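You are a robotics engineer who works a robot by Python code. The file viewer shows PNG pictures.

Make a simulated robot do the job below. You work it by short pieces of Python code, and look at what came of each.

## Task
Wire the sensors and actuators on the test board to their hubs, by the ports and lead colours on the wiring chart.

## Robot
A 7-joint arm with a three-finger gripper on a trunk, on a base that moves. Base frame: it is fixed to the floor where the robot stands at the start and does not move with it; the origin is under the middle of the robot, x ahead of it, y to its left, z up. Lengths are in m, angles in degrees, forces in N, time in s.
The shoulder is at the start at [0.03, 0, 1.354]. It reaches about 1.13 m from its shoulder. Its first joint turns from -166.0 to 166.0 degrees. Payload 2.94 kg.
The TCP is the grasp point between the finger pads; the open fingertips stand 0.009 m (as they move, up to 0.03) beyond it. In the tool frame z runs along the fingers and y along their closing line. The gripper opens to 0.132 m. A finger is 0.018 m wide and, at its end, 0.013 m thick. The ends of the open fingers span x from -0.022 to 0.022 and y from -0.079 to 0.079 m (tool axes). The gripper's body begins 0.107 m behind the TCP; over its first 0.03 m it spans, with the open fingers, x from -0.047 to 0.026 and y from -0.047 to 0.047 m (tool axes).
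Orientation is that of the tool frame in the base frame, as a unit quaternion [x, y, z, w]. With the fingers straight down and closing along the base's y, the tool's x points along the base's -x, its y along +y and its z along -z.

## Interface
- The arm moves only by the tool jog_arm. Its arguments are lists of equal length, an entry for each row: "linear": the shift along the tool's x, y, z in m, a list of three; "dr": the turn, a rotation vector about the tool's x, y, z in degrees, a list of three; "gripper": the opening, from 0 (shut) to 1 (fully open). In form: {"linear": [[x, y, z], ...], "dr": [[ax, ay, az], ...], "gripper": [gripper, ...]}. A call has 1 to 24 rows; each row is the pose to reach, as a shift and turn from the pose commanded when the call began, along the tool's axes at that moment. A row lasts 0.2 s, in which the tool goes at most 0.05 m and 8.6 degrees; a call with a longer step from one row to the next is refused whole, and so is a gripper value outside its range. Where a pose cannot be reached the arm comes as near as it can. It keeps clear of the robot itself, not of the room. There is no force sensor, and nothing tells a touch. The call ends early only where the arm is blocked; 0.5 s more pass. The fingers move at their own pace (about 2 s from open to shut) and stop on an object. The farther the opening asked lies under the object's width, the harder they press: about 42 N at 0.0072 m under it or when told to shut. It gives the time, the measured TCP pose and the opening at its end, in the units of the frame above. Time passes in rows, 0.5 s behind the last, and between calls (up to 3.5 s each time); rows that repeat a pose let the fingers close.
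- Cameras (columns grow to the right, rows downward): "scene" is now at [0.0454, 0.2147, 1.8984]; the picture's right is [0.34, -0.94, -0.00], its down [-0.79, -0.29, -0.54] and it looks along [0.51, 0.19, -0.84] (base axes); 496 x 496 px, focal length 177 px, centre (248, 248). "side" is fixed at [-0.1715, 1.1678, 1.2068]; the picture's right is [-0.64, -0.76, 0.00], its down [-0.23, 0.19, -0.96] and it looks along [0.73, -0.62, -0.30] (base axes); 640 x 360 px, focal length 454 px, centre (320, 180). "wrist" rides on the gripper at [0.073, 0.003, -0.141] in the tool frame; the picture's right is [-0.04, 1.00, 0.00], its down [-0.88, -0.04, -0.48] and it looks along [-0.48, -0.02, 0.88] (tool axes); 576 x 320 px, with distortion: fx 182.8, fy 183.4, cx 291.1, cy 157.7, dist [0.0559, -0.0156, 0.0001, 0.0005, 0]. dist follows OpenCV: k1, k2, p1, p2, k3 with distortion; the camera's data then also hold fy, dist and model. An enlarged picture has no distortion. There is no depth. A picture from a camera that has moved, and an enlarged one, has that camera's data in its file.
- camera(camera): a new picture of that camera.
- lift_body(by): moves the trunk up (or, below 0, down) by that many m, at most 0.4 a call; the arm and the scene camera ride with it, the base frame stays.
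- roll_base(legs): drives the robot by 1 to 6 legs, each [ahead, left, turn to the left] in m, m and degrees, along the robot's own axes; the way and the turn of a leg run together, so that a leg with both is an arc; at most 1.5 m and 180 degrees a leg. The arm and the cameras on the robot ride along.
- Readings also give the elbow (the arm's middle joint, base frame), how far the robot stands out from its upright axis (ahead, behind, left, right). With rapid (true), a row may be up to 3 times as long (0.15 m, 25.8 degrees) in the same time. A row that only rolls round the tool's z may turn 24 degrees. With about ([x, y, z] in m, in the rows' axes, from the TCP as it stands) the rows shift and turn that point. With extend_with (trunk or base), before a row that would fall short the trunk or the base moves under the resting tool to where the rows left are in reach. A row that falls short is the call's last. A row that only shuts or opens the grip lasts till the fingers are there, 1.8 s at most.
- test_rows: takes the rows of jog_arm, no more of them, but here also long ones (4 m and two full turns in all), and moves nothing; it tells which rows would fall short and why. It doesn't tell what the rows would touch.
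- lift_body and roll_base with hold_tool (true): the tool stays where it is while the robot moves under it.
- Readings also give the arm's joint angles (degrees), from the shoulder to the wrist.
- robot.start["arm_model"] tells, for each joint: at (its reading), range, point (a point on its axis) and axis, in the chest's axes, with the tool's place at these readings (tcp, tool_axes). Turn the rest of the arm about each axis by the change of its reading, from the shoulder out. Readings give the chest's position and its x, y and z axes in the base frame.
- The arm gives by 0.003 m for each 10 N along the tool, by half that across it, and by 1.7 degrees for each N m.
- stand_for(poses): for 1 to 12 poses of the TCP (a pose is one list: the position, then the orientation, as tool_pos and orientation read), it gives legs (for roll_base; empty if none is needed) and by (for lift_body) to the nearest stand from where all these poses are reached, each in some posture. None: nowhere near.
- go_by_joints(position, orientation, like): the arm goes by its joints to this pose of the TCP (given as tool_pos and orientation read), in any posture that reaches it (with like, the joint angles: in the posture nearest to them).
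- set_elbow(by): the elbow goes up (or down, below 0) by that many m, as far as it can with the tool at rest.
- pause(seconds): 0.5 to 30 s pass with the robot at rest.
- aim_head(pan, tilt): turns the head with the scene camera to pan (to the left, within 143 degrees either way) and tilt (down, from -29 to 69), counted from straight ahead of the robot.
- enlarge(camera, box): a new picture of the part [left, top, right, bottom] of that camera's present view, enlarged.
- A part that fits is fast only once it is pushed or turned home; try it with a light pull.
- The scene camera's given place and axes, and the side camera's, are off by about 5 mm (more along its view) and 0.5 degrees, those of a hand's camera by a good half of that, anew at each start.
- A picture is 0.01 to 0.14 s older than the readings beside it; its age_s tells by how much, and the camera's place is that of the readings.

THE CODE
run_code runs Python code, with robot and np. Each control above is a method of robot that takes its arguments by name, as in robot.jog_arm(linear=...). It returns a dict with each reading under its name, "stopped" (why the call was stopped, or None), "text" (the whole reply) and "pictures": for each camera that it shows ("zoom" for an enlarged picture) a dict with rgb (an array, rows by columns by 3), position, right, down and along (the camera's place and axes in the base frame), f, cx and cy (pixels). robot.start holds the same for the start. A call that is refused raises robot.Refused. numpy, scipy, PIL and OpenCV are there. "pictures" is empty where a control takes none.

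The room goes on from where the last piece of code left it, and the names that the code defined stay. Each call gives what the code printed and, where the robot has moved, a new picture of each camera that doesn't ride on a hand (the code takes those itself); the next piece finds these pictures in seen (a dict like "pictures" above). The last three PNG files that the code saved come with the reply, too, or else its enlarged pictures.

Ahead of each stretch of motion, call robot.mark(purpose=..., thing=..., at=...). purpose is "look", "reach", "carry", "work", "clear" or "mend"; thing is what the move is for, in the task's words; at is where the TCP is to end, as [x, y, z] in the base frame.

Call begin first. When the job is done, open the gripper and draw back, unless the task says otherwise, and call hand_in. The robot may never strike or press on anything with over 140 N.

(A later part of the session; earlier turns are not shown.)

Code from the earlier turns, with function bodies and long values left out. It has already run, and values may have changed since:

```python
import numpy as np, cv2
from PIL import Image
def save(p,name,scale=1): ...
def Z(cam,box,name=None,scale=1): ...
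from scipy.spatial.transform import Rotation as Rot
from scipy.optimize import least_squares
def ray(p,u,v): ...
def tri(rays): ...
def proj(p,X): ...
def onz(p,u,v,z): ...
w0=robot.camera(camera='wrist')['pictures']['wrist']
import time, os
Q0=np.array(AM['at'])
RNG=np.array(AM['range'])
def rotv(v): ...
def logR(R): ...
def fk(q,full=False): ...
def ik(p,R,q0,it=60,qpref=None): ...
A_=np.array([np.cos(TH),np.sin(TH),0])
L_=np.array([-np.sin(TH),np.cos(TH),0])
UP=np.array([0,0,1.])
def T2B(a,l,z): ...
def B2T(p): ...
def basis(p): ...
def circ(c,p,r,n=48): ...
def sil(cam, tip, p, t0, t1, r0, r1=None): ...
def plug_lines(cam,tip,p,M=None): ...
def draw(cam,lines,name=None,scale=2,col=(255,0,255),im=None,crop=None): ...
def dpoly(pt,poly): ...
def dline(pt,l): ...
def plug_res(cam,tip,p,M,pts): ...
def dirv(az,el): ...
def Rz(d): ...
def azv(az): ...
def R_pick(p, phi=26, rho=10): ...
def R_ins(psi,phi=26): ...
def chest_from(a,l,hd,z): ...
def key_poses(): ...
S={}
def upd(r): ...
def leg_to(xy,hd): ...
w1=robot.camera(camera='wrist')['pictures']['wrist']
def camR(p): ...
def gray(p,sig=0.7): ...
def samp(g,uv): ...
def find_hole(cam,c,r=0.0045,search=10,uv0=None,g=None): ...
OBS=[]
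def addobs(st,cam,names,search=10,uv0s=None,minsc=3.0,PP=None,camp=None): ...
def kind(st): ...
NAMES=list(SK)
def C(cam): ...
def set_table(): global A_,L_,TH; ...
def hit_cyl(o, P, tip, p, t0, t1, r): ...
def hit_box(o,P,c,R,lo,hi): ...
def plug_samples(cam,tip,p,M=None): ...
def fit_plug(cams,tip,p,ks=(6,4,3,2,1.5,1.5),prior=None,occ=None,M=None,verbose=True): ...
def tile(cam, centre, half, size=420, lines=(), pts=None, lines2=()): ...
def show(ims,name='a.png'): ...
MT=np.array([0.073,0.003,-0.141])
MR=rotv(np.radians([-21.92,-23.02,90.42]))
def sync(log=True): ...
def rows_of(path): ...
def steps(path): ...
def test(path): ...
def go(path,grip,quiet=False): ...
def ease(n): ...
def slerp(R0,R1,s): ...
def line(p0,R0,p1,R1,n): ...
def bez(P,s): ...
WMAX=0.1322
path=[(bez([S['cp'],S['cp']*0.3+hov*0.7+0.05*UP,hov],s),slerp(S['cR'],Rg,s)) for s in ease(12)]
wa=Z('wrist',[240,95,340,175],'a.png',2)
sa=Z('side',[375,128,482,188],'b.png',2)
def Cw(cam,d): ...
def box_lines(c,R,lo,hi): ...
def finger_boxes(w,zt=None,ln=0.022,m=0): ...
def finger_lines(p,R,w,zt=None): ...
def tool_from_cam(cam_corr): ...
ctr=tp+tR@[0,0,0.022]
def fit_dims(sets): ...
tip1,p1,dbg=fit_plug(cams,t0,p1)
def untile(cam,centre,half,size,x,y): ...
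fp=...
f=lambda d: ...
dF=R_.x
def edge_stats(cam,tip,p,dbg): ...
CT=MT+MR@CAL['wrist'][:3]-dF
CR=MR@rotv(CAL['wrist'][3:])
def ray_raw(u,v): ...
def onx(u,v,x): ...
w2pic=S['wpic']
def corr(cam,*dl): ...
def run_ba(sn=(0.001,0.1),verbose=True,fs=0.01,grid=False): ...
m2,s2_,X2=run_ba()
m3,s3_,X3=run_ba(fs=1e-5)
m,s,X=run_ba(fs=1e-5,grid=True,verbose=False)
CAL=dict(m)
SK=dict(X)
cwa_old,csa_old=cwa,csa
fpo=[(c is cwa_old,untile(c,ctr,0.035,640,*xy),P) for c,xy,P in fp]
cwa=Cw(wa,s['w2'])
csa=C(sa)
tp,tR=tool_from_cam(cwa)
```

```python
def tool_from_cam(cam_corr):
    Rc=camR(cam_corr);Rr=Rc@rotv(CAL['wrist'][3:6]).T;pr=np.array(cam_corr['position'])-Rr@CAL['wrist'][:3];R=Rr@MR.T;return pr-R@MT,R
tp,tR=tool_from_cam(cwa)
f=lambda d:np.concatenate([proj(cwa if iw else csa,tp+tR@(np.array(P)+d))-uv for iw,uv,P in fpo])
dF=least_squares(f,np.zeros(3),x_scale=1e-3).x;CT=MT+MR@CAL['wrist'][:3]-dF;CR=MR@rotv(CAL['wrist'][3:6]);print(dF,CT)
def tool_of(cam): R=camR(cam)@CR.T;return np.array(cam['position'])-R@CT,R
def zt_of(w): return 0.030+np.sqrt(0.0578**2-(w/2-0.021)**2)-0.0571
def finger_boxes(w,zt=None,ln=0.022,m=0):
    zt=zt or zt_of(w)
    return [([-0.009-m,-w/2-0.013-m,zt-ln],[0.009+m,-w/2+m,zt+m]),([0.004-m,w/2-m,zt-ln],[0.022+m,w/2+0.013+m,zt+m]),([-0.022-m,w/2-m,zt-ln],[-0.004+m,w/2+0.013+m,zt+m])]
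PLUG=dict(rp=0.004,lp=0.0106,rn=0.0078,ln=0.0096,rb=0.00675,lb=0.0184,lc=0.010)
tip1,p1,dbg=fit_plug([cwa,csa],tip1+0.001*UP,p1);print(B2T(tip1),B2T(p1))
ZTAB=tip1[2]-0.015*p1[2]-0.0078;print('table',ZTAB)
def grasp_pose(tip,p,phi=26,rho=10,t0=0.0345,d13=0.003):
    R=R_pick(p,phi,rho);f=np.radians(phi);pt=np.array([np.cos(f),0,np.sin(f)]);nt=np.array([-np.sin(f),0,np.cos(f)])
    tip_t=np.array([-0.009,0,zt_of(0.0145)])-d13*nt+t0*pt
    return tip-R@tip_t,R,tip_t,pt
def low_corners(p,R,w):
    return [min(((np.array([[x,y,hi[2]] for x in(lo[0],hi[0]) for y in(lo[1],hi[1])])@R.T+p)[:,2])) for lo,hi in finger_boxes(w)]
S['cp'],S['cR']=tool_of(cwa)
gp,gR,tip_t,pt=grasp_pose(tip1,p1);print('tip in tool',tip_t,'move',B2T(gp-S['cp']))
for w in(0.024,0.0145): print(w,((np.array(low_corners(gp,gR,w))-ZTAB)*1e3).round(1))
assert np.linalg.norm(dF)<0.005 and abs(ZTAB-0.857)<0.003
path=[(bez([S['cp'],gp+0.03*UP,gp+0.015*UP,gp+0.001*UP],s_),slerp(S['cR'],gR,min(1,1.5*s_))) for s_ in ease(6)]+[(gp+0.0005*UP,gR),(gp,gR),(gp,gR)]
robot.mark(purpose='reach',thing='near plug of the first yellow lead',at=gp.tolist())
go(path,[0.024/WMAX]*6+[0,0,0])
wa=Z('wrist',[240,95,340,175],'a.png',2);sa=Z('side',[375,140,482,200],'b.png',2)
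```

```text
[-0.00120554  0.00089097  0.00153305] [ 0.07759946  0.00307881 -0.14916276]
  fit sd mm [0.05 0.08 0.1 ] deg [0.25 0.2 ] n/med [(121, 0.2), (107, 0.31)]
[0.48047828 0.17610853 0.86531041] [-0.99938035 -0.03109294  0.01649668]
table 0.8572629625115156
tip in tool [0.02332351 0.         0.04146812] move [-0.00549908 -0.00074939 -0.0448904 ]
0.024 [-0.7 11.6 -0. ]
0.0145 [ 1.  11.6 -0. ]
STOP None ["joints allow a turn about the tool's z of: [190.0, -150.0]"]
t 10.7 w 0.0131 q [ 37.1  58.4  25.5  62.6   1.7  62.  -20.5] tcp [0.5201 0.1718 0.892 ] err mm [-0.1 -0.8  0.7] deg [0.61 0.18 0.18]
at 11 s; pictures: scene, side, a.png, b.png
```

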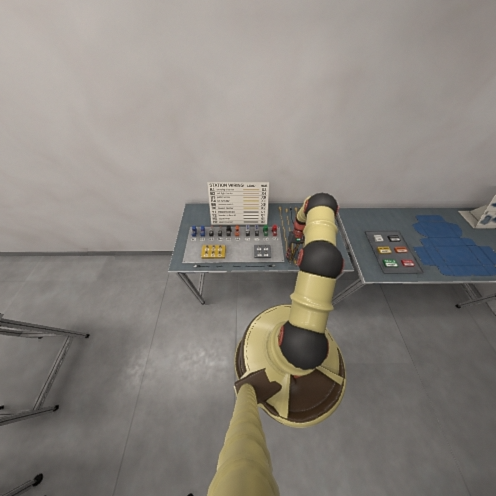

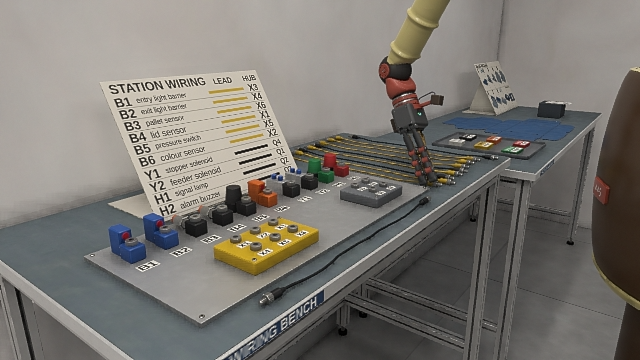

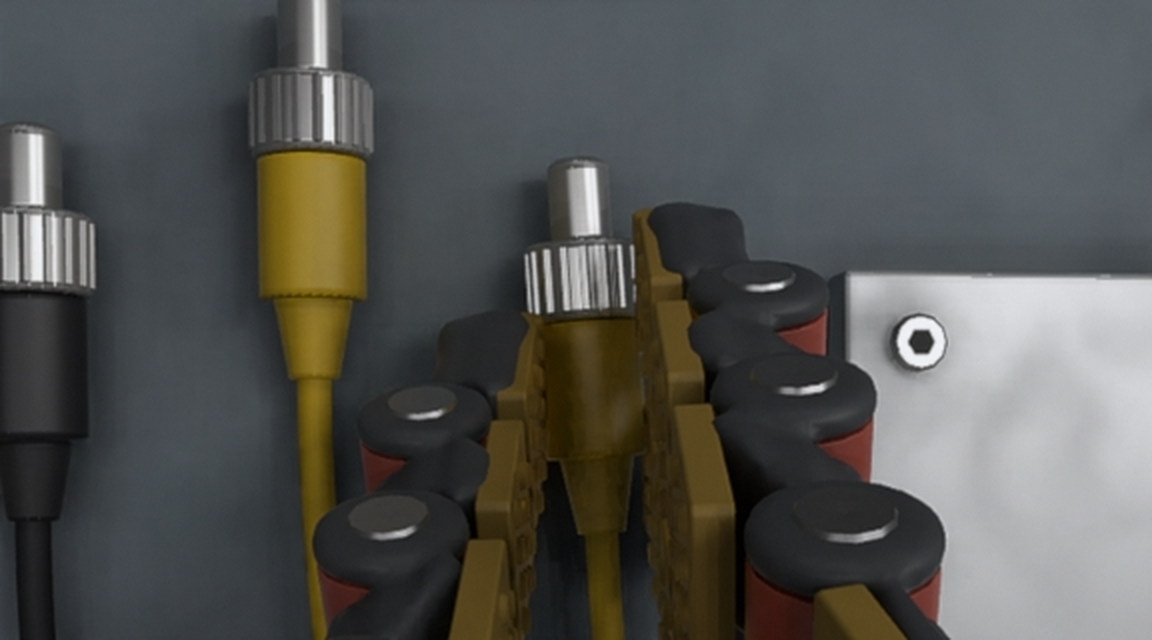

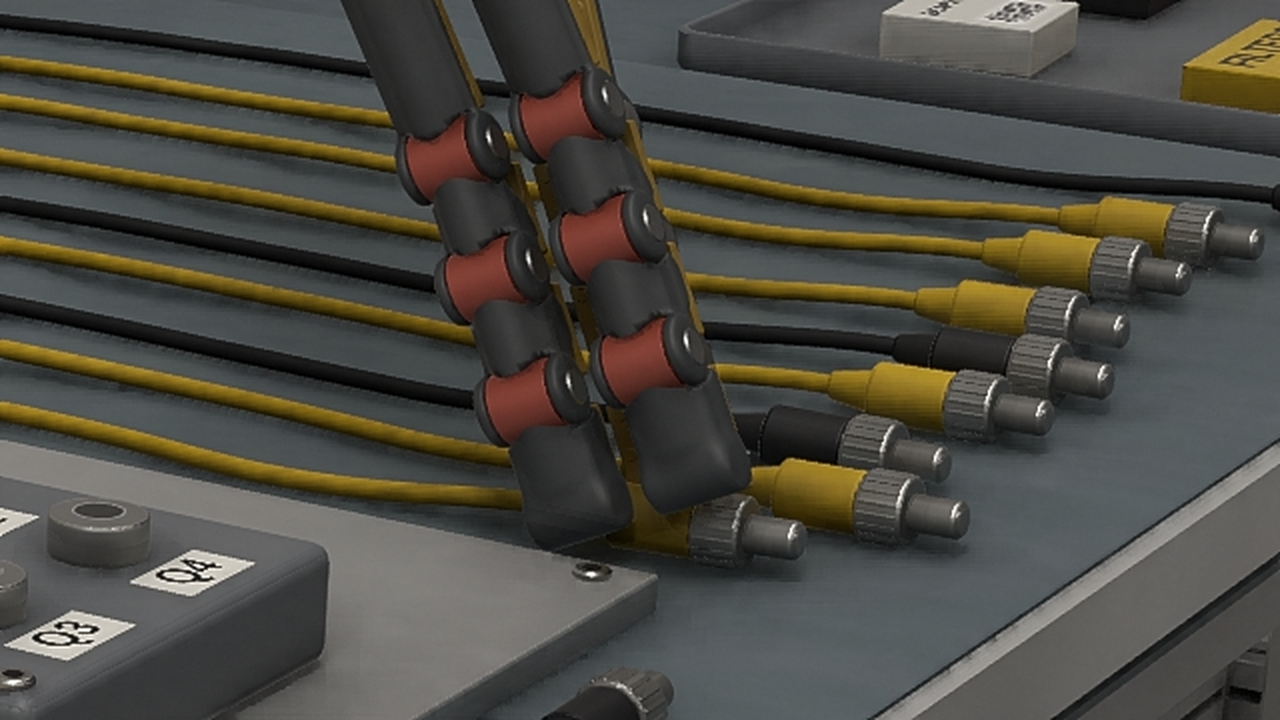

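```python
KW=np.array([[182.8,0,291.1],[0,183.4,157.7],[0,0,1]]);DW=np.array(w0['dist'])
def raw_uv(cam,P):
    d=camR(cam).T@(np.asarray(P)-cam['position'])
    if d[2]<0.02: return np.array([-1e4,-1e4])
    if 'dist' in cam:
        if np.hypot(d[0],d[1])/d[2]>1.8: return np.array([-1e4,-1e4])
        return cv2.projectPoints(d[None],np.zeros(3),np.zeros(3),KW,DW)[0][0,0]
    return proj(cam,P)
SIDE0=robot.start['pictures']['side']
def zoom_at(camname,P,k=6,base=None):
    base=base or (S['wpic'] if camname=='wrist' else SIDE0 if camname=='side' else robot.camera(camera='scene')['pictures']['scene'])
    H,W=base['rgb'].shape[:2];u,v=raw_uv(C(base),P);w,h=W/k,H/k
    if not(0<u<W and 0<v<H): return None
    l=float(np.clip(u-w/2,0,W-w));t=float(np.clip(v-h/2,0,H-h))
    return Z(camname,[l,t,l+w,t+h])
def hand_occ(p,R,w,m=0.001):
    B=finger_boxes(w,ln=0.03,m=m)
    zt=zt_of(w);B+=[([lo[0]-0.003,lo[1]-(0.008 if lo[1]<0 else 0),zt-0.14],[hi[0]+0.003,hi[1]+(0.008 if lo[1]>0 else 0),zt-0.022]) for lo,hi in B[:3]]
    B+=[([-0.028,-0.049,-0.165],[0.028,0.049,-0.10]),([-0.048,-0.03,-0.15],[0,0.03,-0.105])]
    def occ(o,P):
        h=np.zeros(len(P),bool)
        for lo,hi in B: h|=hit_box(o,P,p,R,lo,hi)
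        return h
    return occ
FREE=set(NAMES);NST=[3]
def station(names=None,keep=True,verbose=True,search=9):
    base=S['wpic'];cb=C(base);p,R=tool_of(cb);occ=hand_occ(p,R,S['w'],0.004);zs=[];ob=[]
    cand=[k for k in (names or NAMES) if k in FREE and not occ(cb['position'],SK[k][None])[0]]
    cand.sort(key=lambda k:np.linalg.norm(SK[k]-cb['position']))
    for k in cand:
        v=cb['position']-SK[k];u_=raw_uv(cb,SK[k])
        if v[2]/np.linalg.norm(v)<0.2 or not(8<u_[0]<568 and 8<u_[1]<312): continue
        z=next((z for z in zs if (lambda q:30<q[0]<546 and 25<q[1]<295)(proj(C(z),SK[k]))),None)
        if z is None:
            if len(zs)>=5: continue
            z=zoom_at('wrist',SK[k],5);zs.append(z)
        r=find_hole(C(z),SK[k],r=0.00425,search=search)
        if r and r[1]>4.5 and r[2]<0.3 and abs(r[3])<0.7: ob.append((z,k,r[0]))
    def f(d): return np.concatenate([(proj(Cw(z,d),SK[k])-uv)/0.15 for z,k,uv in ob]+[d/np.r_[[.001]*3,[np.radians(.1)]*3]])
    d=np.zeros(6)
    while ob:
        R_=least_squares(f,np.zeros(6),x_scale=1e-3,loss='soft_l1',f_scale=2);e=np.linalg.norm(R_.fun[:-6].reshape(-1,2),axis=1)*0.15
        if e.max()>1.0: ob.pop(int(e.argmax()));continue
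        d=R_.x;break
    if ob and keep:
        st='w%d'%NST[0];NST[0]+=1
        for z,k,uv in ob: OBS.append((st,{kk:v for kk,v in z.items() if kk!='rgb'} if not any(o[1].get('_id')==id(z) and o[0]==st for o in OBS) else next(o[1] for o in OBS if o[1].get('_id')==id(z) and o[0]==st),k,uv));OBS[-1][1]['_id']=id(z)
    if verbose: print('station',[k for _,k,_ in ob],(d[:3]*1e3).round(1),np.degrees(d[3:]).round(2),'max',e.max().round(2) if ob else None)
    S['d']=d;S['fp'],S['fR']=tool_of(Cw(base,d));return d
d=station()
print('finger frame - cmd',(B2T(S['fp']-S['cp'])*1e3).round(1),B2T(np.degrees(logR(S['fR']@S['cR'].T))).round(2))
cams=[Cw(wa,d),C(sa)]
t,p,dbg=fit_plug(cams,tip1,p1,occ=hand_occ(S['fp'],S['fR'],S['w']))
HT,HP=S['fR'].T@(t-S['fp']),S['fR'].T@p;print('moved',(B2T(t-tip1)*1e3).round(1),'in hand',HT.round(4),HP.round(3),'plan',tip_t.round(4),pt.round(3))
print(((np.array(low_corners(S['fp'],S['fR'],S['w']))-ZTAB)*1e3).round(1))
fl=finger_lines(S['fp'],S['fR'],S['w'])
show([tile(c,t-0.024*p,0.03,560,lines=plug_lines(c,t,p),pts=d_,lines2=fl) for c,d_ in zip(cams,dbg)],'a.png')
```

```text
station [] [0. 0. 0.] [0. 0. 0.] max None
finger frame - cmd [ 0.2  0.4 -1. ] [0.61 0.18 0.18]
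  fit sd mm [0.06 0.07 0.1 ] deg [0.31 0.26] n/med [(79, 0.23), (66, 0.2)]
moved [-0.4 -0.8  0.7] in hand [ 0.0246 -0.001   0.0402] [ 0.897 -0.03   0.441] plan [0.0233 0.     0.0415] [0.899 0.    0.438]
[ 0.1 10.8 -0.9]
at 11 s; pictures: a.png
```

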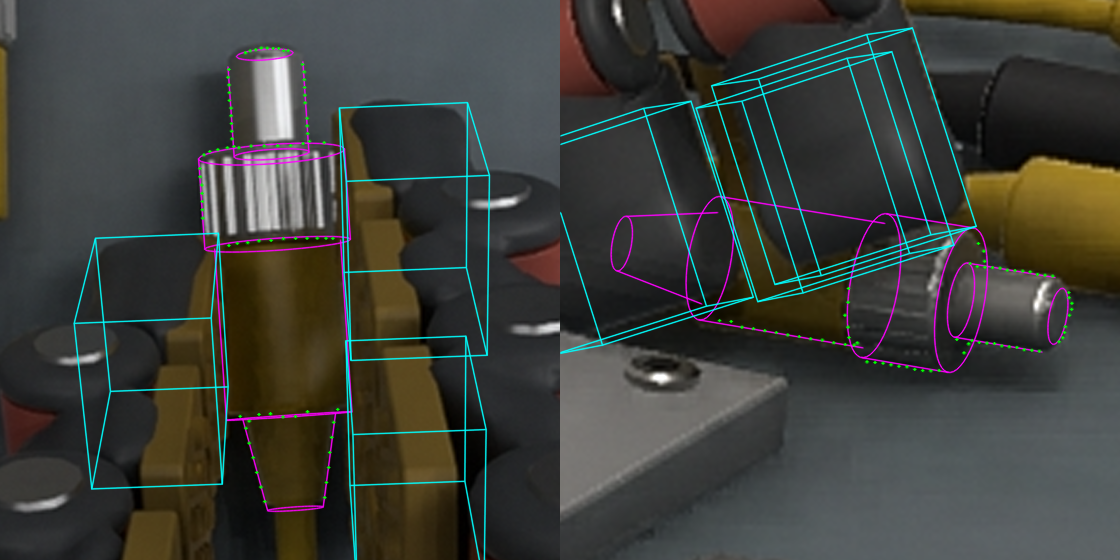

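```python
z=zoom_at('wrist',SK['Q4'],5);print(raw_uv(C(S['wpic']),SK['Q4']),z['f'])
for k in['Q1','Q2','Q3','Q4']: print(k,proj(C(z),SK[k]),find_hole(C(z),SK[k],r=0.00425,search=9),find_hole(C(z),SK[k],r=0.00425,search=25))
draw(C(z),[circ(SK[k],UP,0.00425) for k in NAMES],'a.png',1)
robot.start["joints allow a turn about the tool's z of"]=0
def plane_R(al,pitch):
    h=np.array([np.cos(al),np.sin(al),0]);f=np.radians(pitch);z=h*np.cos(f)-UP*np.sin(f);x=-UP*np.cos(f)-h*np.sin(f);return np.c_[x,np.cross(z,x),z]
WT=np.array([0,0,-0.268])
def shoulder(): return S['c']+S['Rc']@[0.0252,0,0]
def decomp(p,R):
    W=p+R@WT-shoulder();al=np.arctan2(W[1],W[0]);Ml=plane_R(al,0).T@R
    e=Rot.from_matrix(Ml).as_euler('YXZ',degrees=True);return e[0],e[1],e[2]
def compose(P,pt,pitch,b,c):
    al=0
    W=P-shoulder();al=np.arctan2(W[1],W[0])
    for i in range(25):
        R=plane_R(al,0)@Rot.from_euler('YXZ',[pitch,b,c],degrees=True).as_matrix();p=P-R@pt;W=p+R@WT-shoulder();al=0.5*al+0.5*np.arctan2(W[1],W[0])
    return p,R
def emu(path,q=None,pr=True):
    q=np.array(S['q'] if q is None else q,float);out=[];pp=(S['cp'],S['cR'])
    for p,R in path:
        for s_ in(0.25,0.5,0.75,1):
            q,e=ik(S['Rc'].T@(pp[0]+(p-pp[0])*s_-S['c']),S['Rc'].T@slerp(pp[1],R,s_),q,it=14,qpref=Q0)
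        pp=(p,R);out.append(np.r_[q,e*1e3])
    out=np.array(out)
    if pr: print('max dq',np.abs(np.diff(out[:,:7],axis=0)).max(0).round(0),'min',out[:,:7].min(0).round(0),'max',out[:,:7].max(0).round(0),'end',out[-1].round(0),'err',out[:,7].max().round(1))
    return out
print(decomp(S['cp'],S['cR']))
def sstep(x): x=np.clip(x,0,1);return x*x*(3-2*x)
e0=decomp(S['cp'],S['cR']);P0_=S['cp']+S['cR']@HT;P1_=T2B(0.58,0.20,1.24)
path=[]
for s_ in ease(18):
    P=bez([P0_,P0_+0.15*UP,P1_-0.1*UP-0.02*A_,P1_],s_);k=sstep((s_-0.02)/0.3);kp=np.clip((s_-0.03)/0.97,0,1)
    path.append(compose(P,HT,e0[0]+(26-e0[0])*kp,e0[1]*(1-k),e0[2]*(1-kp)))
print(steps(path),test(path));o=emu(path);print(o[::2].round(0))
```

```text
[452.31746505 186.26605103] 935.7
Q1 [470.42520465 372.09710969] None None
Q2 [289.62119627 387.63056177] None None
Q3 [472.90502928 150.70407698] (array([470.06868187, 144.20750861]), 7.604116916656494, 0.17409947633696632, 0.715720804981928) (array([470.06868187, 144.20750861]), 7.604116916656494, 0.17409947633696632, 0.715720804981928)
Q4 [291.53782604 157.98044434] (array([289.28331306, 151.38377599]), 7.397947788238525, 0.23100299335969782, 0.8224940087725675) (array([289.28331306, 151.38377599]), 7.397947788238525, 0.23100299335969782, 0.8224940087725675)
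(np.float64(118.59930029106133), np.float64(-1.2278300585620592), np.float64(-18.999053871799315))
(np.float64(0.03488810774127752), np.float64(8.010572206492588)) every row is in reach
max dq [ 1. 19. 25. 12.  4.  8.  6.] min [ 32. -84.  24.  63. -21.   0. -20.] max [ 37.  59.  95. 109.   1.  62.  20.] end [ 32. -84.  95.  88. -19.   0.  19. 263.] err 263.2
[[ 37.  59.  24.  63.   1.  62. -20.   0.]
 [ 37.  52.  26.  68.   1.  57. -19.   0.]
 [ 36.  38.  30.  79.   1.  45. -16.   0.]
 [ 35.  24.  33.  91.  -0.  31. -13.   0.]
 [ 34.  12.  34. 102.  -0.  16. -10.   0.]
 [ 33.   1.  37. 109.  -5.   1.  -2.   0.]
 [ 32. -35.  80.  89. -11.   0.   7.   0.]
 [ 32. -64.  95.  82. -16.   0.  15. 138.]
 [ 32. -84.  95.  88. -21.   0.  20. 262.]]
at 11 s; pictures: scene, side, a.png
```

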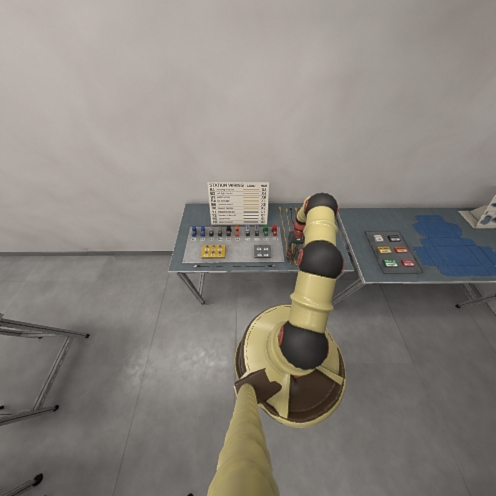

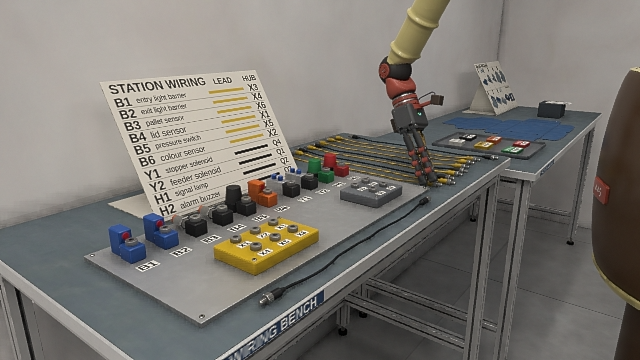

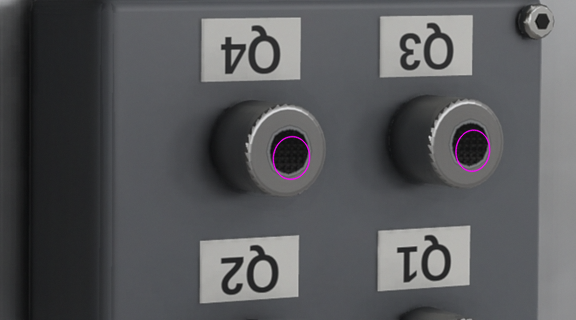

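```python
import inspect
def station(names=None,keep=True,verbose=True,search=12):
    base=S['wpic'];cb=C(base);p,R=tool_of(cb);occ=hand_occ(p,R,S['w'],0.004);zs=[];ob=[]
    cand=[k for k in (names or NAMES) if k in FREE and not occ(cb['position'],SK[k][None])[0]]
    cand.sort(key=lambda k:np.linalg.norm(SK[k]-cb['position']))
    for k in cand:
        v=cb['position']-SK[k];u_=raw_uv(cb,SK[k])
        if v[2]/np.linalg.norm(v)<0.17 or not(8<u_[0]<568 and 8<u_[1]<312): continue
        z=next((z for z in zs if (lambda q:40<q[0]<536 and 35<q[1]<285)(proj(C(z),SK[k]))),None)
        if z is None:
            if len(zs)>=6: continue
            z=zoom_at('wrist',SK[k],5);zs.append(z)
        r=find_hole(C(z),SK[k],r=0.0044,search=search)
        if r and r[1]>4.5 and r[2]<0.35 and abs(r[3])<1.0: ob.append((z,k,r[0]))
    def f(d): return np.concatenate([(proj(Cw(z,d),SK[k])-uv)/0.2 for z,k,uv in ob]+[d/np.r_[[.001]*3,[np.radians(.07)]*3]])
    d=np.zeros(6);e=np.zeros(1)
    while ob:
        R_=least_squares(f,np.zeros(6),x_scale=1e-3,loss='soft_l1',f_scale=2);e=np.linalg.norm(R_.fun[:-6].reshape(-1,2),axis=1)*0.2
        if e.max()>1.2: ob.pop(int(e.argmax()));continue
        d=R_.x;break
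    if ob and keep:
        st='w%d'%NST[0];NST[0]+=1;lite={id(z):{kk:v for kk,v in z.items() if kk!='rgb'} for z in zs}
        for z,k,uv in ob: OBS.append((st,lite[id(z)],k,uv))
    if verbose: print('station',' '.join(k for _,k,_ in ob),(d[:3]*1e3).round(1),np.degrees(d[3:]).round(2),'max',e.max().round(2))
    S['d']=d;S['fp'],S['fR']=tool_of(Cw(base,d));return d
d=station()
print('finger frame - cmd',(B2T(S['fp']-S['cp'])*1e3).round(1),B2T(np.degrees(logR(S['fR']@S['cR'].T))).round(2))
cams=[Cw(wa,d),C(sa)]
t,p,dbg=fit_plug(cams,tip1,p1,occ=hand_occ(S['fp'],S['fR'],S['w']))
HT,HP=S['fR'].T@(t-S['fp']),S['fR'].T@p;print('moved',(B2T(t-tip1)*1e3).round(1),'in hand',HT.round(4),HP.round(3),'plan',tip_t.round(4),pt.round(3))
print(((np.array(low_corners(S['fp'],S['fR'],S['w']))-ZTAB)*1e3).round(1))
def ik(p,R,q0,it=60,qpref=None,lam=2e-3):
    q=np.array(q0,float)
    for k in range(it):
        pp,RR,ps,as_=fk(q,True)
        e=np.r_[p-pp,0.3*logR(R@RR.T)]
        J=np.vstack([np.cross(as_,pp-ps).T,0.3*as_.T])
        Ji=J.T@np.linalg.inv(J@J.T+lam*np.eye(6));dq=Ji@e
        if qpref is not None and k<it-4:
            n=np.linalg.svd(np.vstack([np.cross(as_[1:4],ps[5]-ps[1:4]).T]))[2][-1];g=n*(n@np.radians(qpref[1:4]-q[1:4]))*0.2
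            dq[1:4]+=g;dq[5]-=g.sum()*np.cos(np.radians(q[4]))
        m=np.abs(dq).max()
        if m>0.3:dq*=0.3/m
        q=np.clip(q+np.degrees(dq),RNG[:,0],RNG[:,1])
    return q,np.linalg.norm(e)
o=emu(path);print(o[1::2].round(0))
def probe(path):
    p,R=path[-1];out=[]
    for a in(150,-150): out.append(test(path[:22]+[(p,R@rotv([0,0,np.radians(a/2)])),(p,R@rotv([0,0,np.radians(a)]))]))
    return out
print(probe(path))
```

```text
station Q4 Q2 Q3 Q1 [-0.4  0.8 -1.2] [-0.09 -0.03  0.03] max 0.19
finger frame - cmd [ 1.3 -0.3  0.1] [0.58 0.1  0.14]
  fit sd mm [0.06 0.08 0.1 ] deg [0.31 0.3 ] n/med [(79, 0.29), (62, 0.3)]
moved [ 0.4 -1.3  0.5] in hand [ 0.0243 -0.0011  0.0414] [ 0.898 -0.029  0.439] plan [0.0233 0.     0.0415] [0.899 0.    0.438]
[ 1.2 11.8  0.2]
max dq [1. 7. 2. 6. 1. 8. 2.] min [ 32.  -6.  24.  63.  -1. -38. -20.] max [ 37.  59.  35. 125.   1.  62.  -0.] end [ 32.  -6.  35. 125.   0. -38.  -0.   0.] err 0.3
[[ 37.  58.  24.  64.   1.  62. -20.   0.]
 [ 36.  46.  28.  74.   1.  52. -18.   0.]
 [ 35.  31.  32.  85.   0.  38. -15.   0.]
 [ 34.  17.  33.  97.  -0.  24. -11.   0.]
 [ 33.   7.  34. 107.  -1.   8.  -8.   0.]
 [ 33.  -1.  34. 115.   1.  -8.  -6.   0.]
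 [ 32.  -4.  34. 121.   0. -23.  -3.   0.]
 [ 32.  -6.  35. 124.   0. -34.  -1.   0.]
 [ 32.  -6.  35. 125.   0. -38.  -0.   0.]]
['every row is in reach', 'every row is in reach']
at 11 s; pictures: scene, side, 054_zoom.png, 055_zoom.png
```

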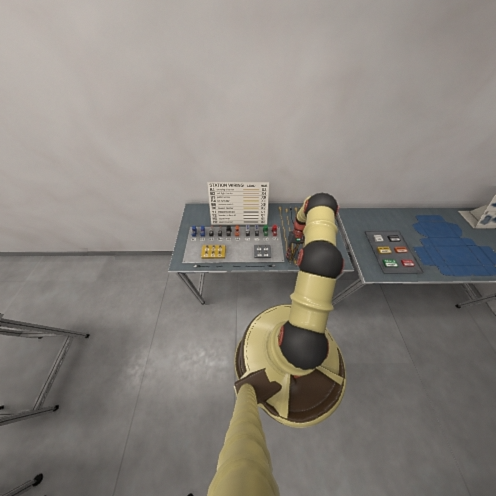

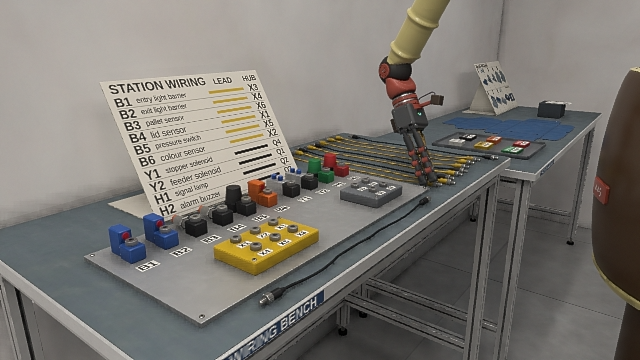

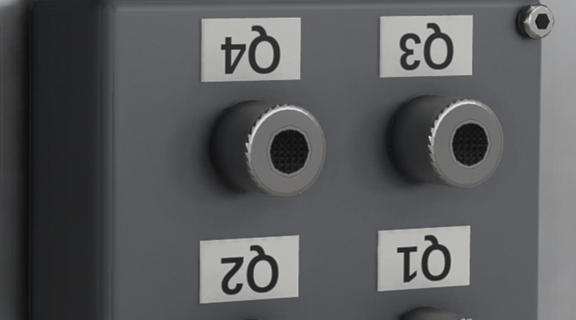

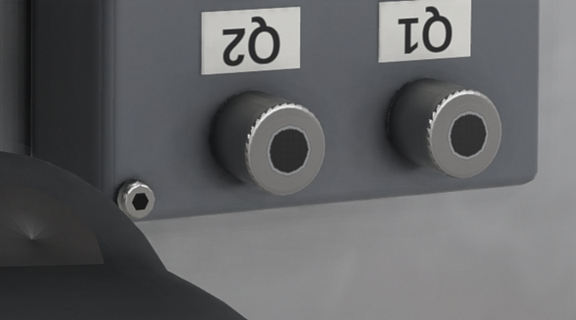

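```python
robot.mark(purpose='carry',thing='first yellow lead, to B3',at=path[-1][0].tolist())
go(path,0)
wa=Z('wrist',[230,90,350,190],'a.png',1.5)
sd=Z('side',[280,0,560,200],'b.png',1.5)
```

```text
t 15.1 w 0.0131 q [ 32.5 -15.2  47.9 117.5  -0.8 -34.3   0.8] tcp [0.555  0.2047 1.2797] err mm [-0.3 -0.7 -0. ] deg [0.17 0.06 0.08]
at 16 s; pictures: scene, side, a.png, b.png
```

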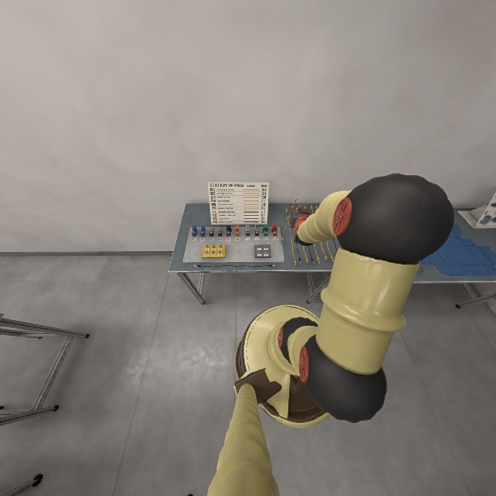

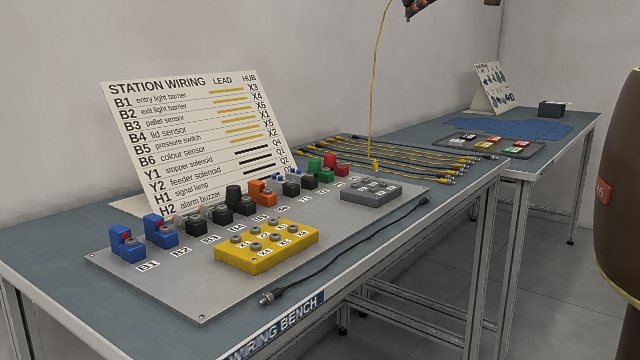

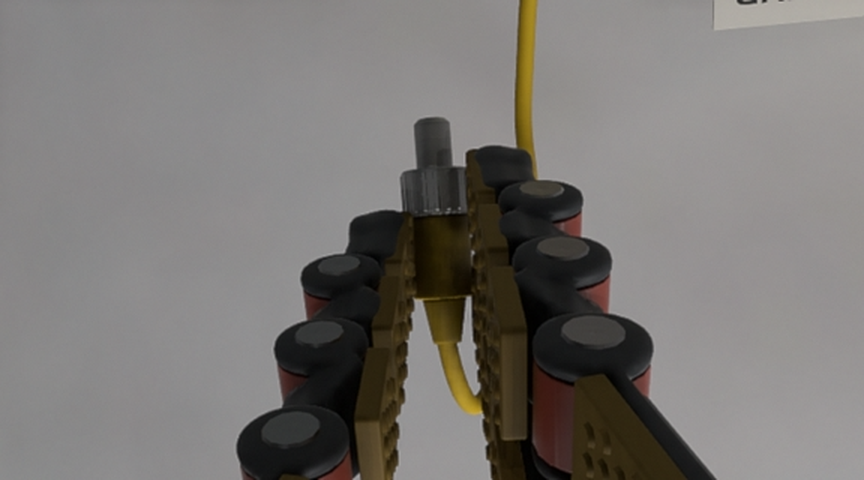

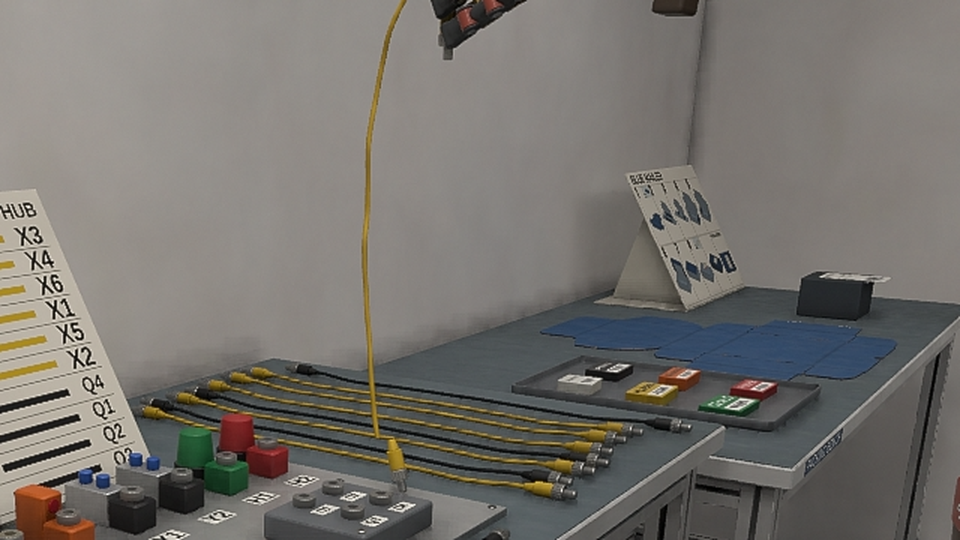

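```python
sd=Z('side',[320,120,440,200],'a.png',1.5)
sd2=Z('side',[340,0,450,62])
sc=Z('scene',[255,185,335,275],'b.png',1.5)
sync();wa=Z('wrist',[245,105,341,159])
S['d']=np.zeros(6);cw=C(wa);fp_,fR_=tool_of(cw)
t,p,dbg=fit_plug([cw],fp_+fR_@HT,fR_@HP,occ=hand_occ(fp_,fR_,S['w']),prior=lambda t,p:np.r_[(fR_.T@(t-fp_)-HT)/0.001,(fR_.T@p-HP)/0.03]);print((fR_.T@(t-fp_)).round(4),(fR_.T@p).round(3))
show([tile(cw,t-0.02*p,0.025,480,lines=plug_lines(cw,t,p),pts=dbg[0]),tile(C(sd2),t-0.02*p,0.025,480,lines=plug_lines(C(sd2),t,p))],'c.png')
print(S['t'])
```

```text
fit sd mm [0.73 0.05 0.05] deg [0.49 0.24] n/med [(67, 0.26)]
[ 0.0244 -0.0013  0.0421] [ 0.906 -0.036  0.422]
15.1
at 20 s; pictures: a.png, b.png, c.png
```

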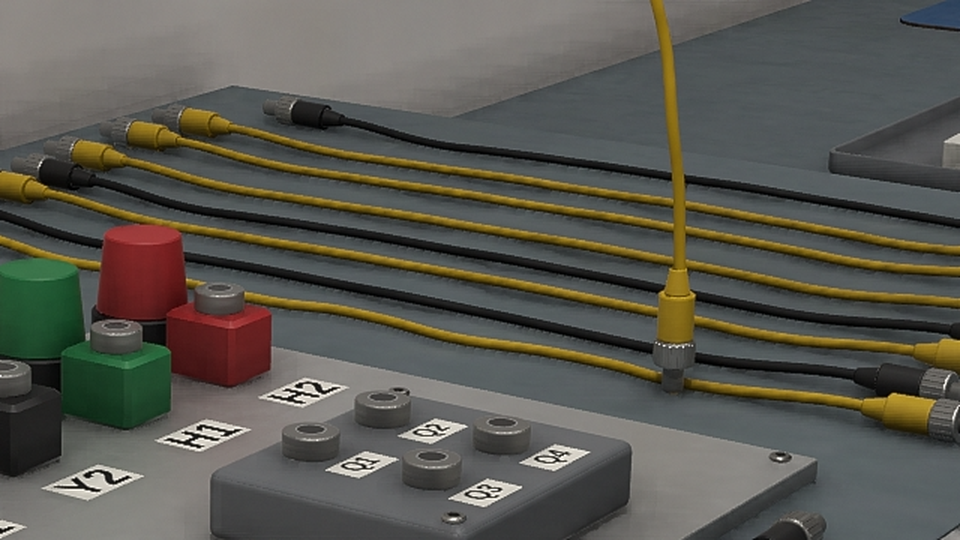

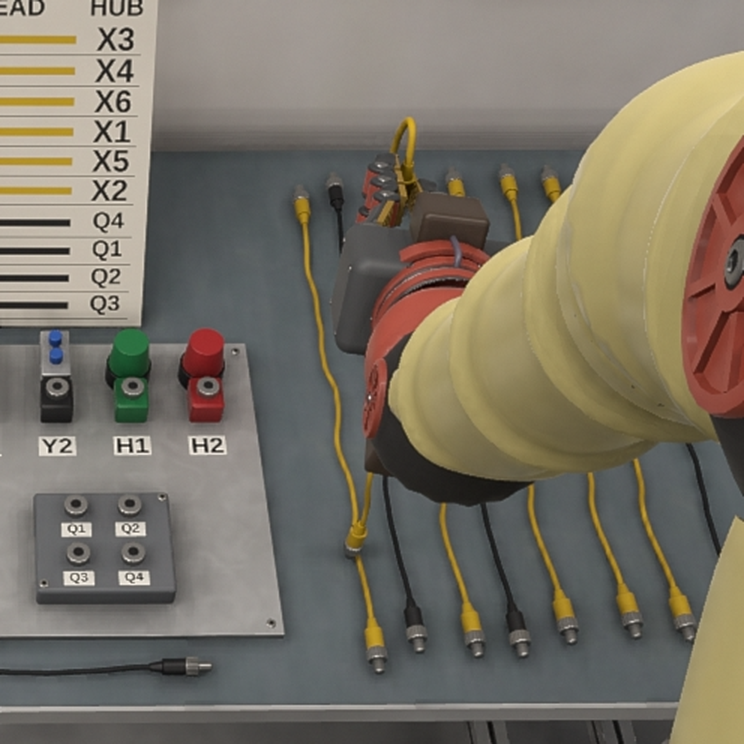

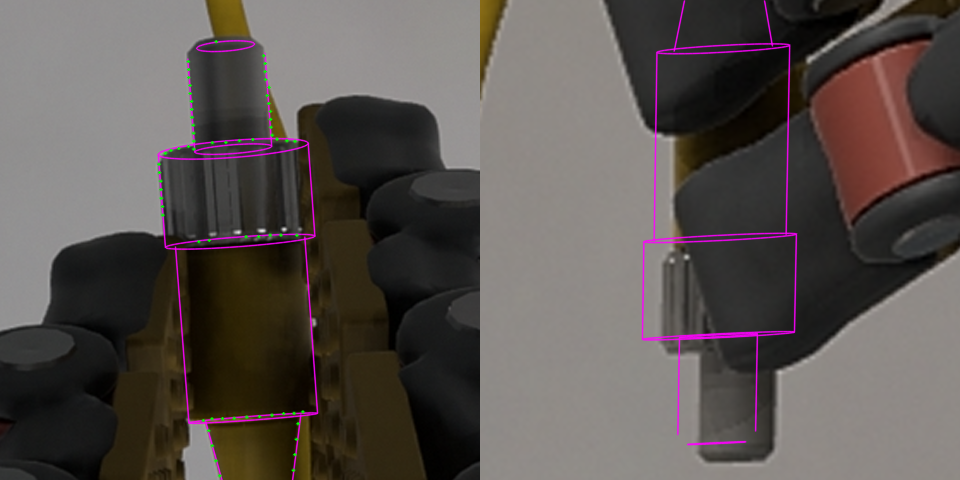

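```python
hang,e=tri([ray(C(sd),672/1.5,390/1.5),ray(C(sc),353/1.5,556/1.5)]);print(B2T(hang),e,B2T(t))
t2,p2,dbg=fit_plug([cw,C(sd2)],t-0.002*UP-0.002*A_,p,occ=hand_occ(fp_,fR_,S['w']));print(B2T(t2-t)*1e3,(fR_.T@p2).round(3))
def R_for(psi,hp=None):
    hp=HP if hp is None else hp
    z=np.array([0,0,1.]);h=z-(z@hp)*hp;h/=np.linalg.norm(h);Bt=np.c_[hp,h,np.cross(hp,h)]
    H=azv(psi);Bw=np.c_[-UP,H,np.cross(-UP,H)];return Bw@Bt.T
def shape(P,n=6):
    # moving average over one pendulum period; P: rows of numbers, P[0] is the present state
    P=np.asarray(P,float);Q=np.vstack([np.repeat(P[:1],n-1,0),P,np.repeat(P[-1:],n-1,0)])
    return np.array([Q[i:i+n].mean(0) for i in range(1,len(Q)-n+1)])
def poly(W,ns):
    out=[np.array(W[0],float)]
    for a,b,n in zip(W,W[1:],ns):
        a=np.array(a,float);b=np.array(b,float);out+=[a+(b-a)*(i+1)/n for i in range(n)]
    return np.array(out)
def state(p,R,pt): return np.r_[p+R@pt,decomp(p,R)]
def to_path(X,pt): return [compose(x[:3],pt,*x[3:6]) for x in X]
HP=(HP+fR_.T@p2);HP/=np.linalg.norm(HP)
def vis_pin(k,psi,h):
    R=R_for(psi);tip=SK[k]+h*UP;p=tip-R@HT;cs=C(SIDE0);P,T,G=plug_samples(cs,tip,-UP);v=~hand_occ(p,R,0.013,0)(cs['position'],P)
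    return [int((v&(G==g)).sum()) for g in(0,1,4,5)]
for k in['B1','B3','B6','X1','X6','Q1','H2']: print(k,{psi:vis_pin(k,psi,0.01) for psi in(-20,0,15,30)})
Rh=R_for(10);tipH=SK['B3']+0.015*UP;xH=state(tipH-Rh@HT,Rh,HT);x0=state(S['cp'],S['cR'],HT);print(xH,x0)
off=hang-t;dz=-off[2]
F=T2B(0.555,0.465,0.866);xF=np.r_[F-0.05*azv(14)+dz*UP,26,0,0]
W=[x0,np.r_[x0[:3]+0.07*UP+0.04*L_-0.01*A_,26,0,0],np.r_[xF[:3]+0.075*UP-0.01*L_,26,0,0],np.r_[xF[:3]-0.0*UP,26,0,0],np.r_[xH[:3]+0.06*UP,xH[3:]],xH]
X=shape(poly(W,[2,5,3,10,3]));path=to_path(X,HT);print(len(path),steps(path),test(path));o=emu(path);print(o[::3].round(0))
```

```text
[0.57920299 0.1444229  0.8557367 ] [np.float64(0.005153787265077172), np.float64(0.005153787265077366)] [0.58303662 0.19937441 1.23939975]
  fit sd mm [0.16 0.07 0.08] deg [1.01 0.29] n/med [(39, 0.22), (31, 0.19)]
[-2.79740888  0.49426486 -1.90672349] [ 0.909 -0.039  0.415]
B1 {-20: [6, 0, 10, 0], 0: [0, 0, 10, 0], 15: [0, 0, 5, 0], 30: [3, 6, 9, 2]}
B3 {-20: [4, 0, 10, 0], 0: [1, 0, 10, 0], 15: [2, 0, 10, 0], 30: [10, 10, 10, 5]}
B6 {-20: [7, 0, 10, 0], 0: [2, 0, 10, 0], 15: [11, 9, 10, 4], 30: [12, 10, 10, 8]}
X1 {-20: [0, 0, 8, 0], 0: [0, 0, 2, 0], 15: [0, 3, 8, 1], 30: [9, 10, 9, 6]}
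X6 {-20: [0, 0, 10, 0], 0: [0, 1, 10, 0], 15: [9, 10, 10, 4], 30: [12, 10, 10, 9]}
Q1 {-20: [5, 0, 10, 0], 0: [8, 5, 10, 3], 15: [11, 10, 10, 7], 30: [20, 10, 10, 12]}
H2 {-20: [10, 0, 10, 0], 0: [7, 4, 10, 2], 15: [13, 10, 10, 7], 30: [22, 10, 10, 11]}
[ 0.55136709  0.84869845  0.91541814 27.95284319 24.34919989 14.49407554] [ 0.52561647  0.31851532  1.23974643 26.00001381  0.05696774  0.02778503]
28 (np.float64(0.04347280797663748), np.float64(3.808465412060381)) every row is in reach
max dq [4. 6. 2. 6. 4. 4. 1.] min [-15. -20.  30.  71.   0. -48. -11.] max [ 32.  57.  40. 134.  35. -27.  -0.] end [-15.  57.  31.  71.  34. -47. -10.   0.] err 0.0
[[ 32.  -6.  35. 125.   0. -37.  -0.   0.]
 [ 28. -12.  33. 127.   0. -32.  -0.   0.]
 [ 18. -19.  30. 132.   0. -27.  -0.   0.]
 [  9. -18.  31. 134.   0. -31.  -0.   0.]
 [  3.  -8.  36. 130.   4. -41.  -1.   0.]
 [ -3.   8.  40. 116.  12. -47.  -3.   0.]
 [-10.  26.  39.  98.  21. -48.  -5.   0.]
 [-14.  43.  35.  82.  31. -47.  -9.   0.]
 [-15.  54.  32.  73.  35. -47. -11.   0.]
 [-15.  57.  31.  71.  34. -47. -10.   0.]]
at 23 s; pictures: scene, side
```

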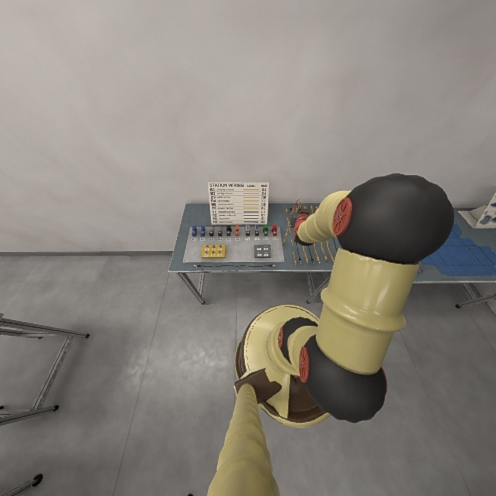

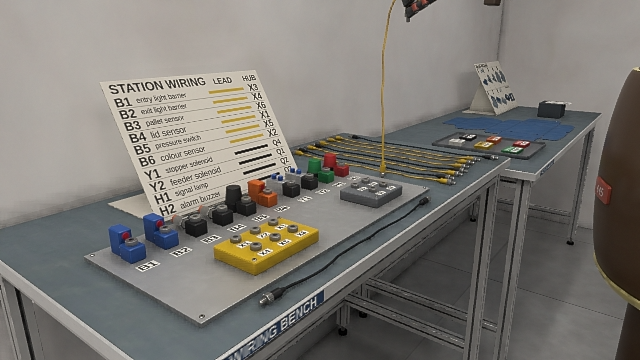

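```python
ims=[];tt=[]
for i in range(14):
    t_=time.time();z=Z('side',[330,125,440,187]);ims.append(np.asarray(z['rgb'])[40:330:2,80:560:2]);tt.append((round(time.time()-t_,2),z['age_s']))
print(tt)
Image.fromarray(np.vstack([np.hstack(ims[i:i+5]+[ims[0]*0]*(5-len(ims[i:i+5]))) for i in(0,5,10)])).save('a.png')
```

```text
[(0.67, 0.044), (0.21, 0.044), (0.34, 0.044), (0.18, 0.044), (0.18, 0.044), (0.18, 0.044), (0.17, 0.044), (0.22, 0.044), (0.21, 0.044), (0.21, 0.044), (0.19, 0.044), (0.23, 0.044), (0.18, 0.044), (0.18, 0.044)]
at 23 s; pictures: a.png
```

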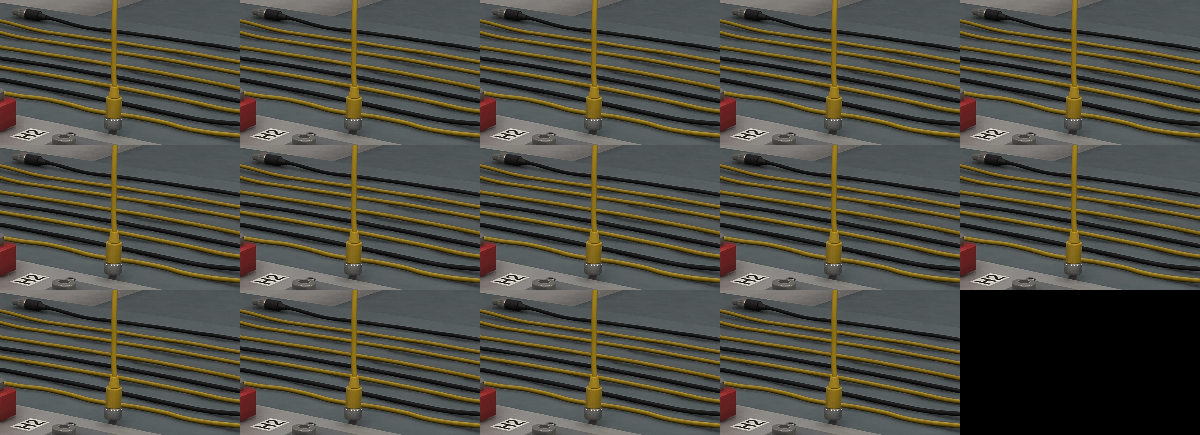

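```python
sd=Z('side',[330,125,437,185],'a.png',1.5)
sc=Z('scene',[255,205,338,288],'b.png',1.5)
```

```text
at 23 s; pictures: a.png, b.png
```

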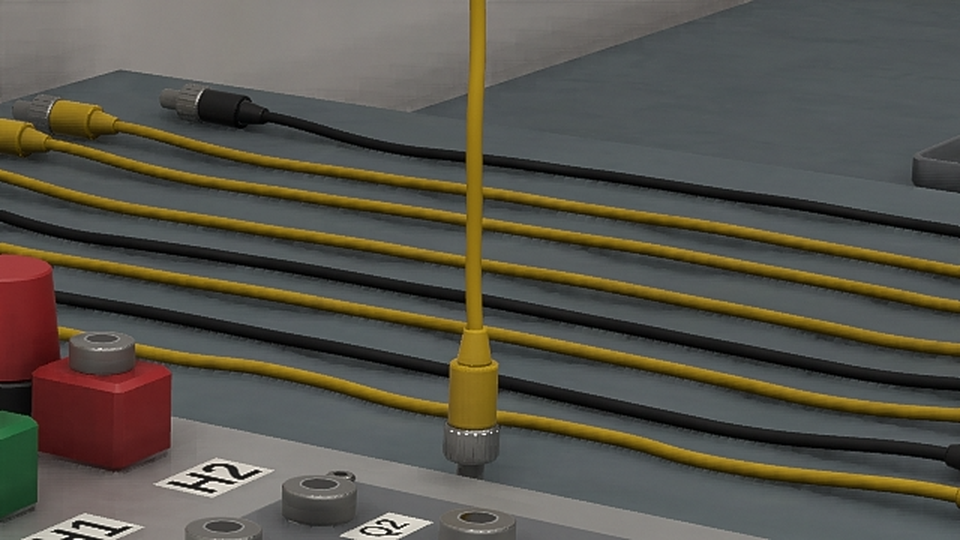

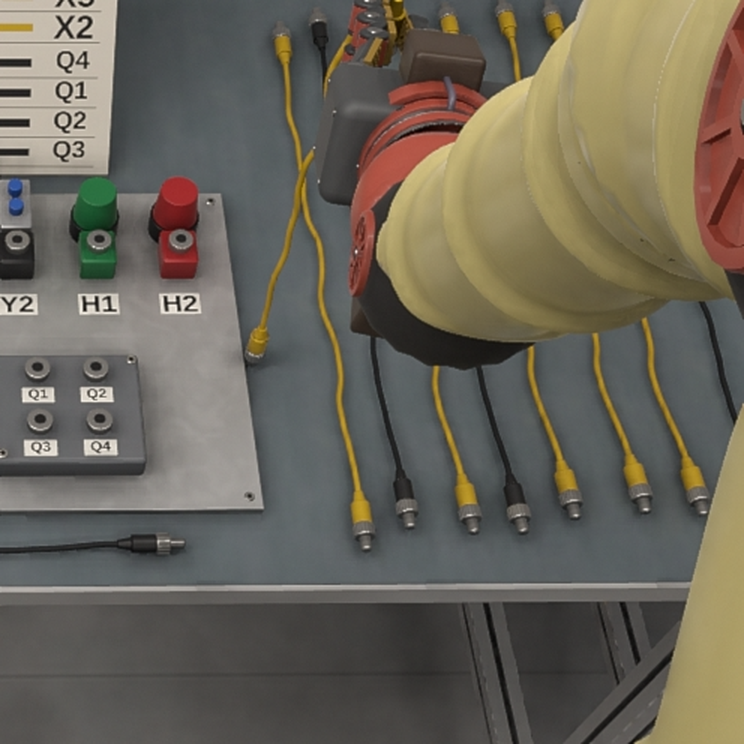

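```python
nut,e=tri([ray(C(sd),471/1.5,443/1.5),ray(C(sc),254/1.5,355/1.5)]);hang=nut-0.015*UP;print(B2T(hang),e,B2T(t2),B2T(hang-t2))
dz=t2[2]-hang[2];assert 0.36<dz<0.395
Rh=R_for(18);tipH=SK['B3']+0.015*UP;xH=state(tipH-Rh@HT,Rh,HT)
F=T2B(0.555,0.465,0.866);xF=np.r_[F-0.05*azv(14)+dz*UP,26,0,0]
W=[x0,np.r_[x0[:3]+0.06*UP,26,0,0],np.r_[x0[:3]+0.085*UP+0.03*L_-0.01*A_,26,0,0],np.r_[xF[:3]+0.075*UP-0.01*L_,26,0,0],xF,xF-np.r_[0.01*UP,0,0,0]]
X=shape(poly(W,[3,1,6,3,1]));pathA=to_path(X,HT);print(len(pathA),steps(pathA))
robot.mark(purpose='carry',thing='first yellow lead, to B3',at=pathA[-1][0].tolist())
go(pathA,0)
sd=Z('side',[260,100,460,230],'a.png',1.5)
```

```text
[0.62618167 0.20535887 0.85862906] [np.float64(0.0006652267759708513), np.float64(0.0006652267759709036)] [0.58023921 0.19986868 1.23749303] [ 0.04594246  0.00549019 -0.37886396]
19 (np.float64(0.03549798093841757), np.float64(3.6919156702103897))
t 27.9 w 0.0131 q [  7.  -23.7  49.4 126.8  -0.8 -36.5   0.5] tcp [0.4796 0.4427 1.2773] err mm [-1.  -4.1  2.5] deg [-0.05  0.23 -0.04]
at 28 s; pictures: scene, side, a.png
```

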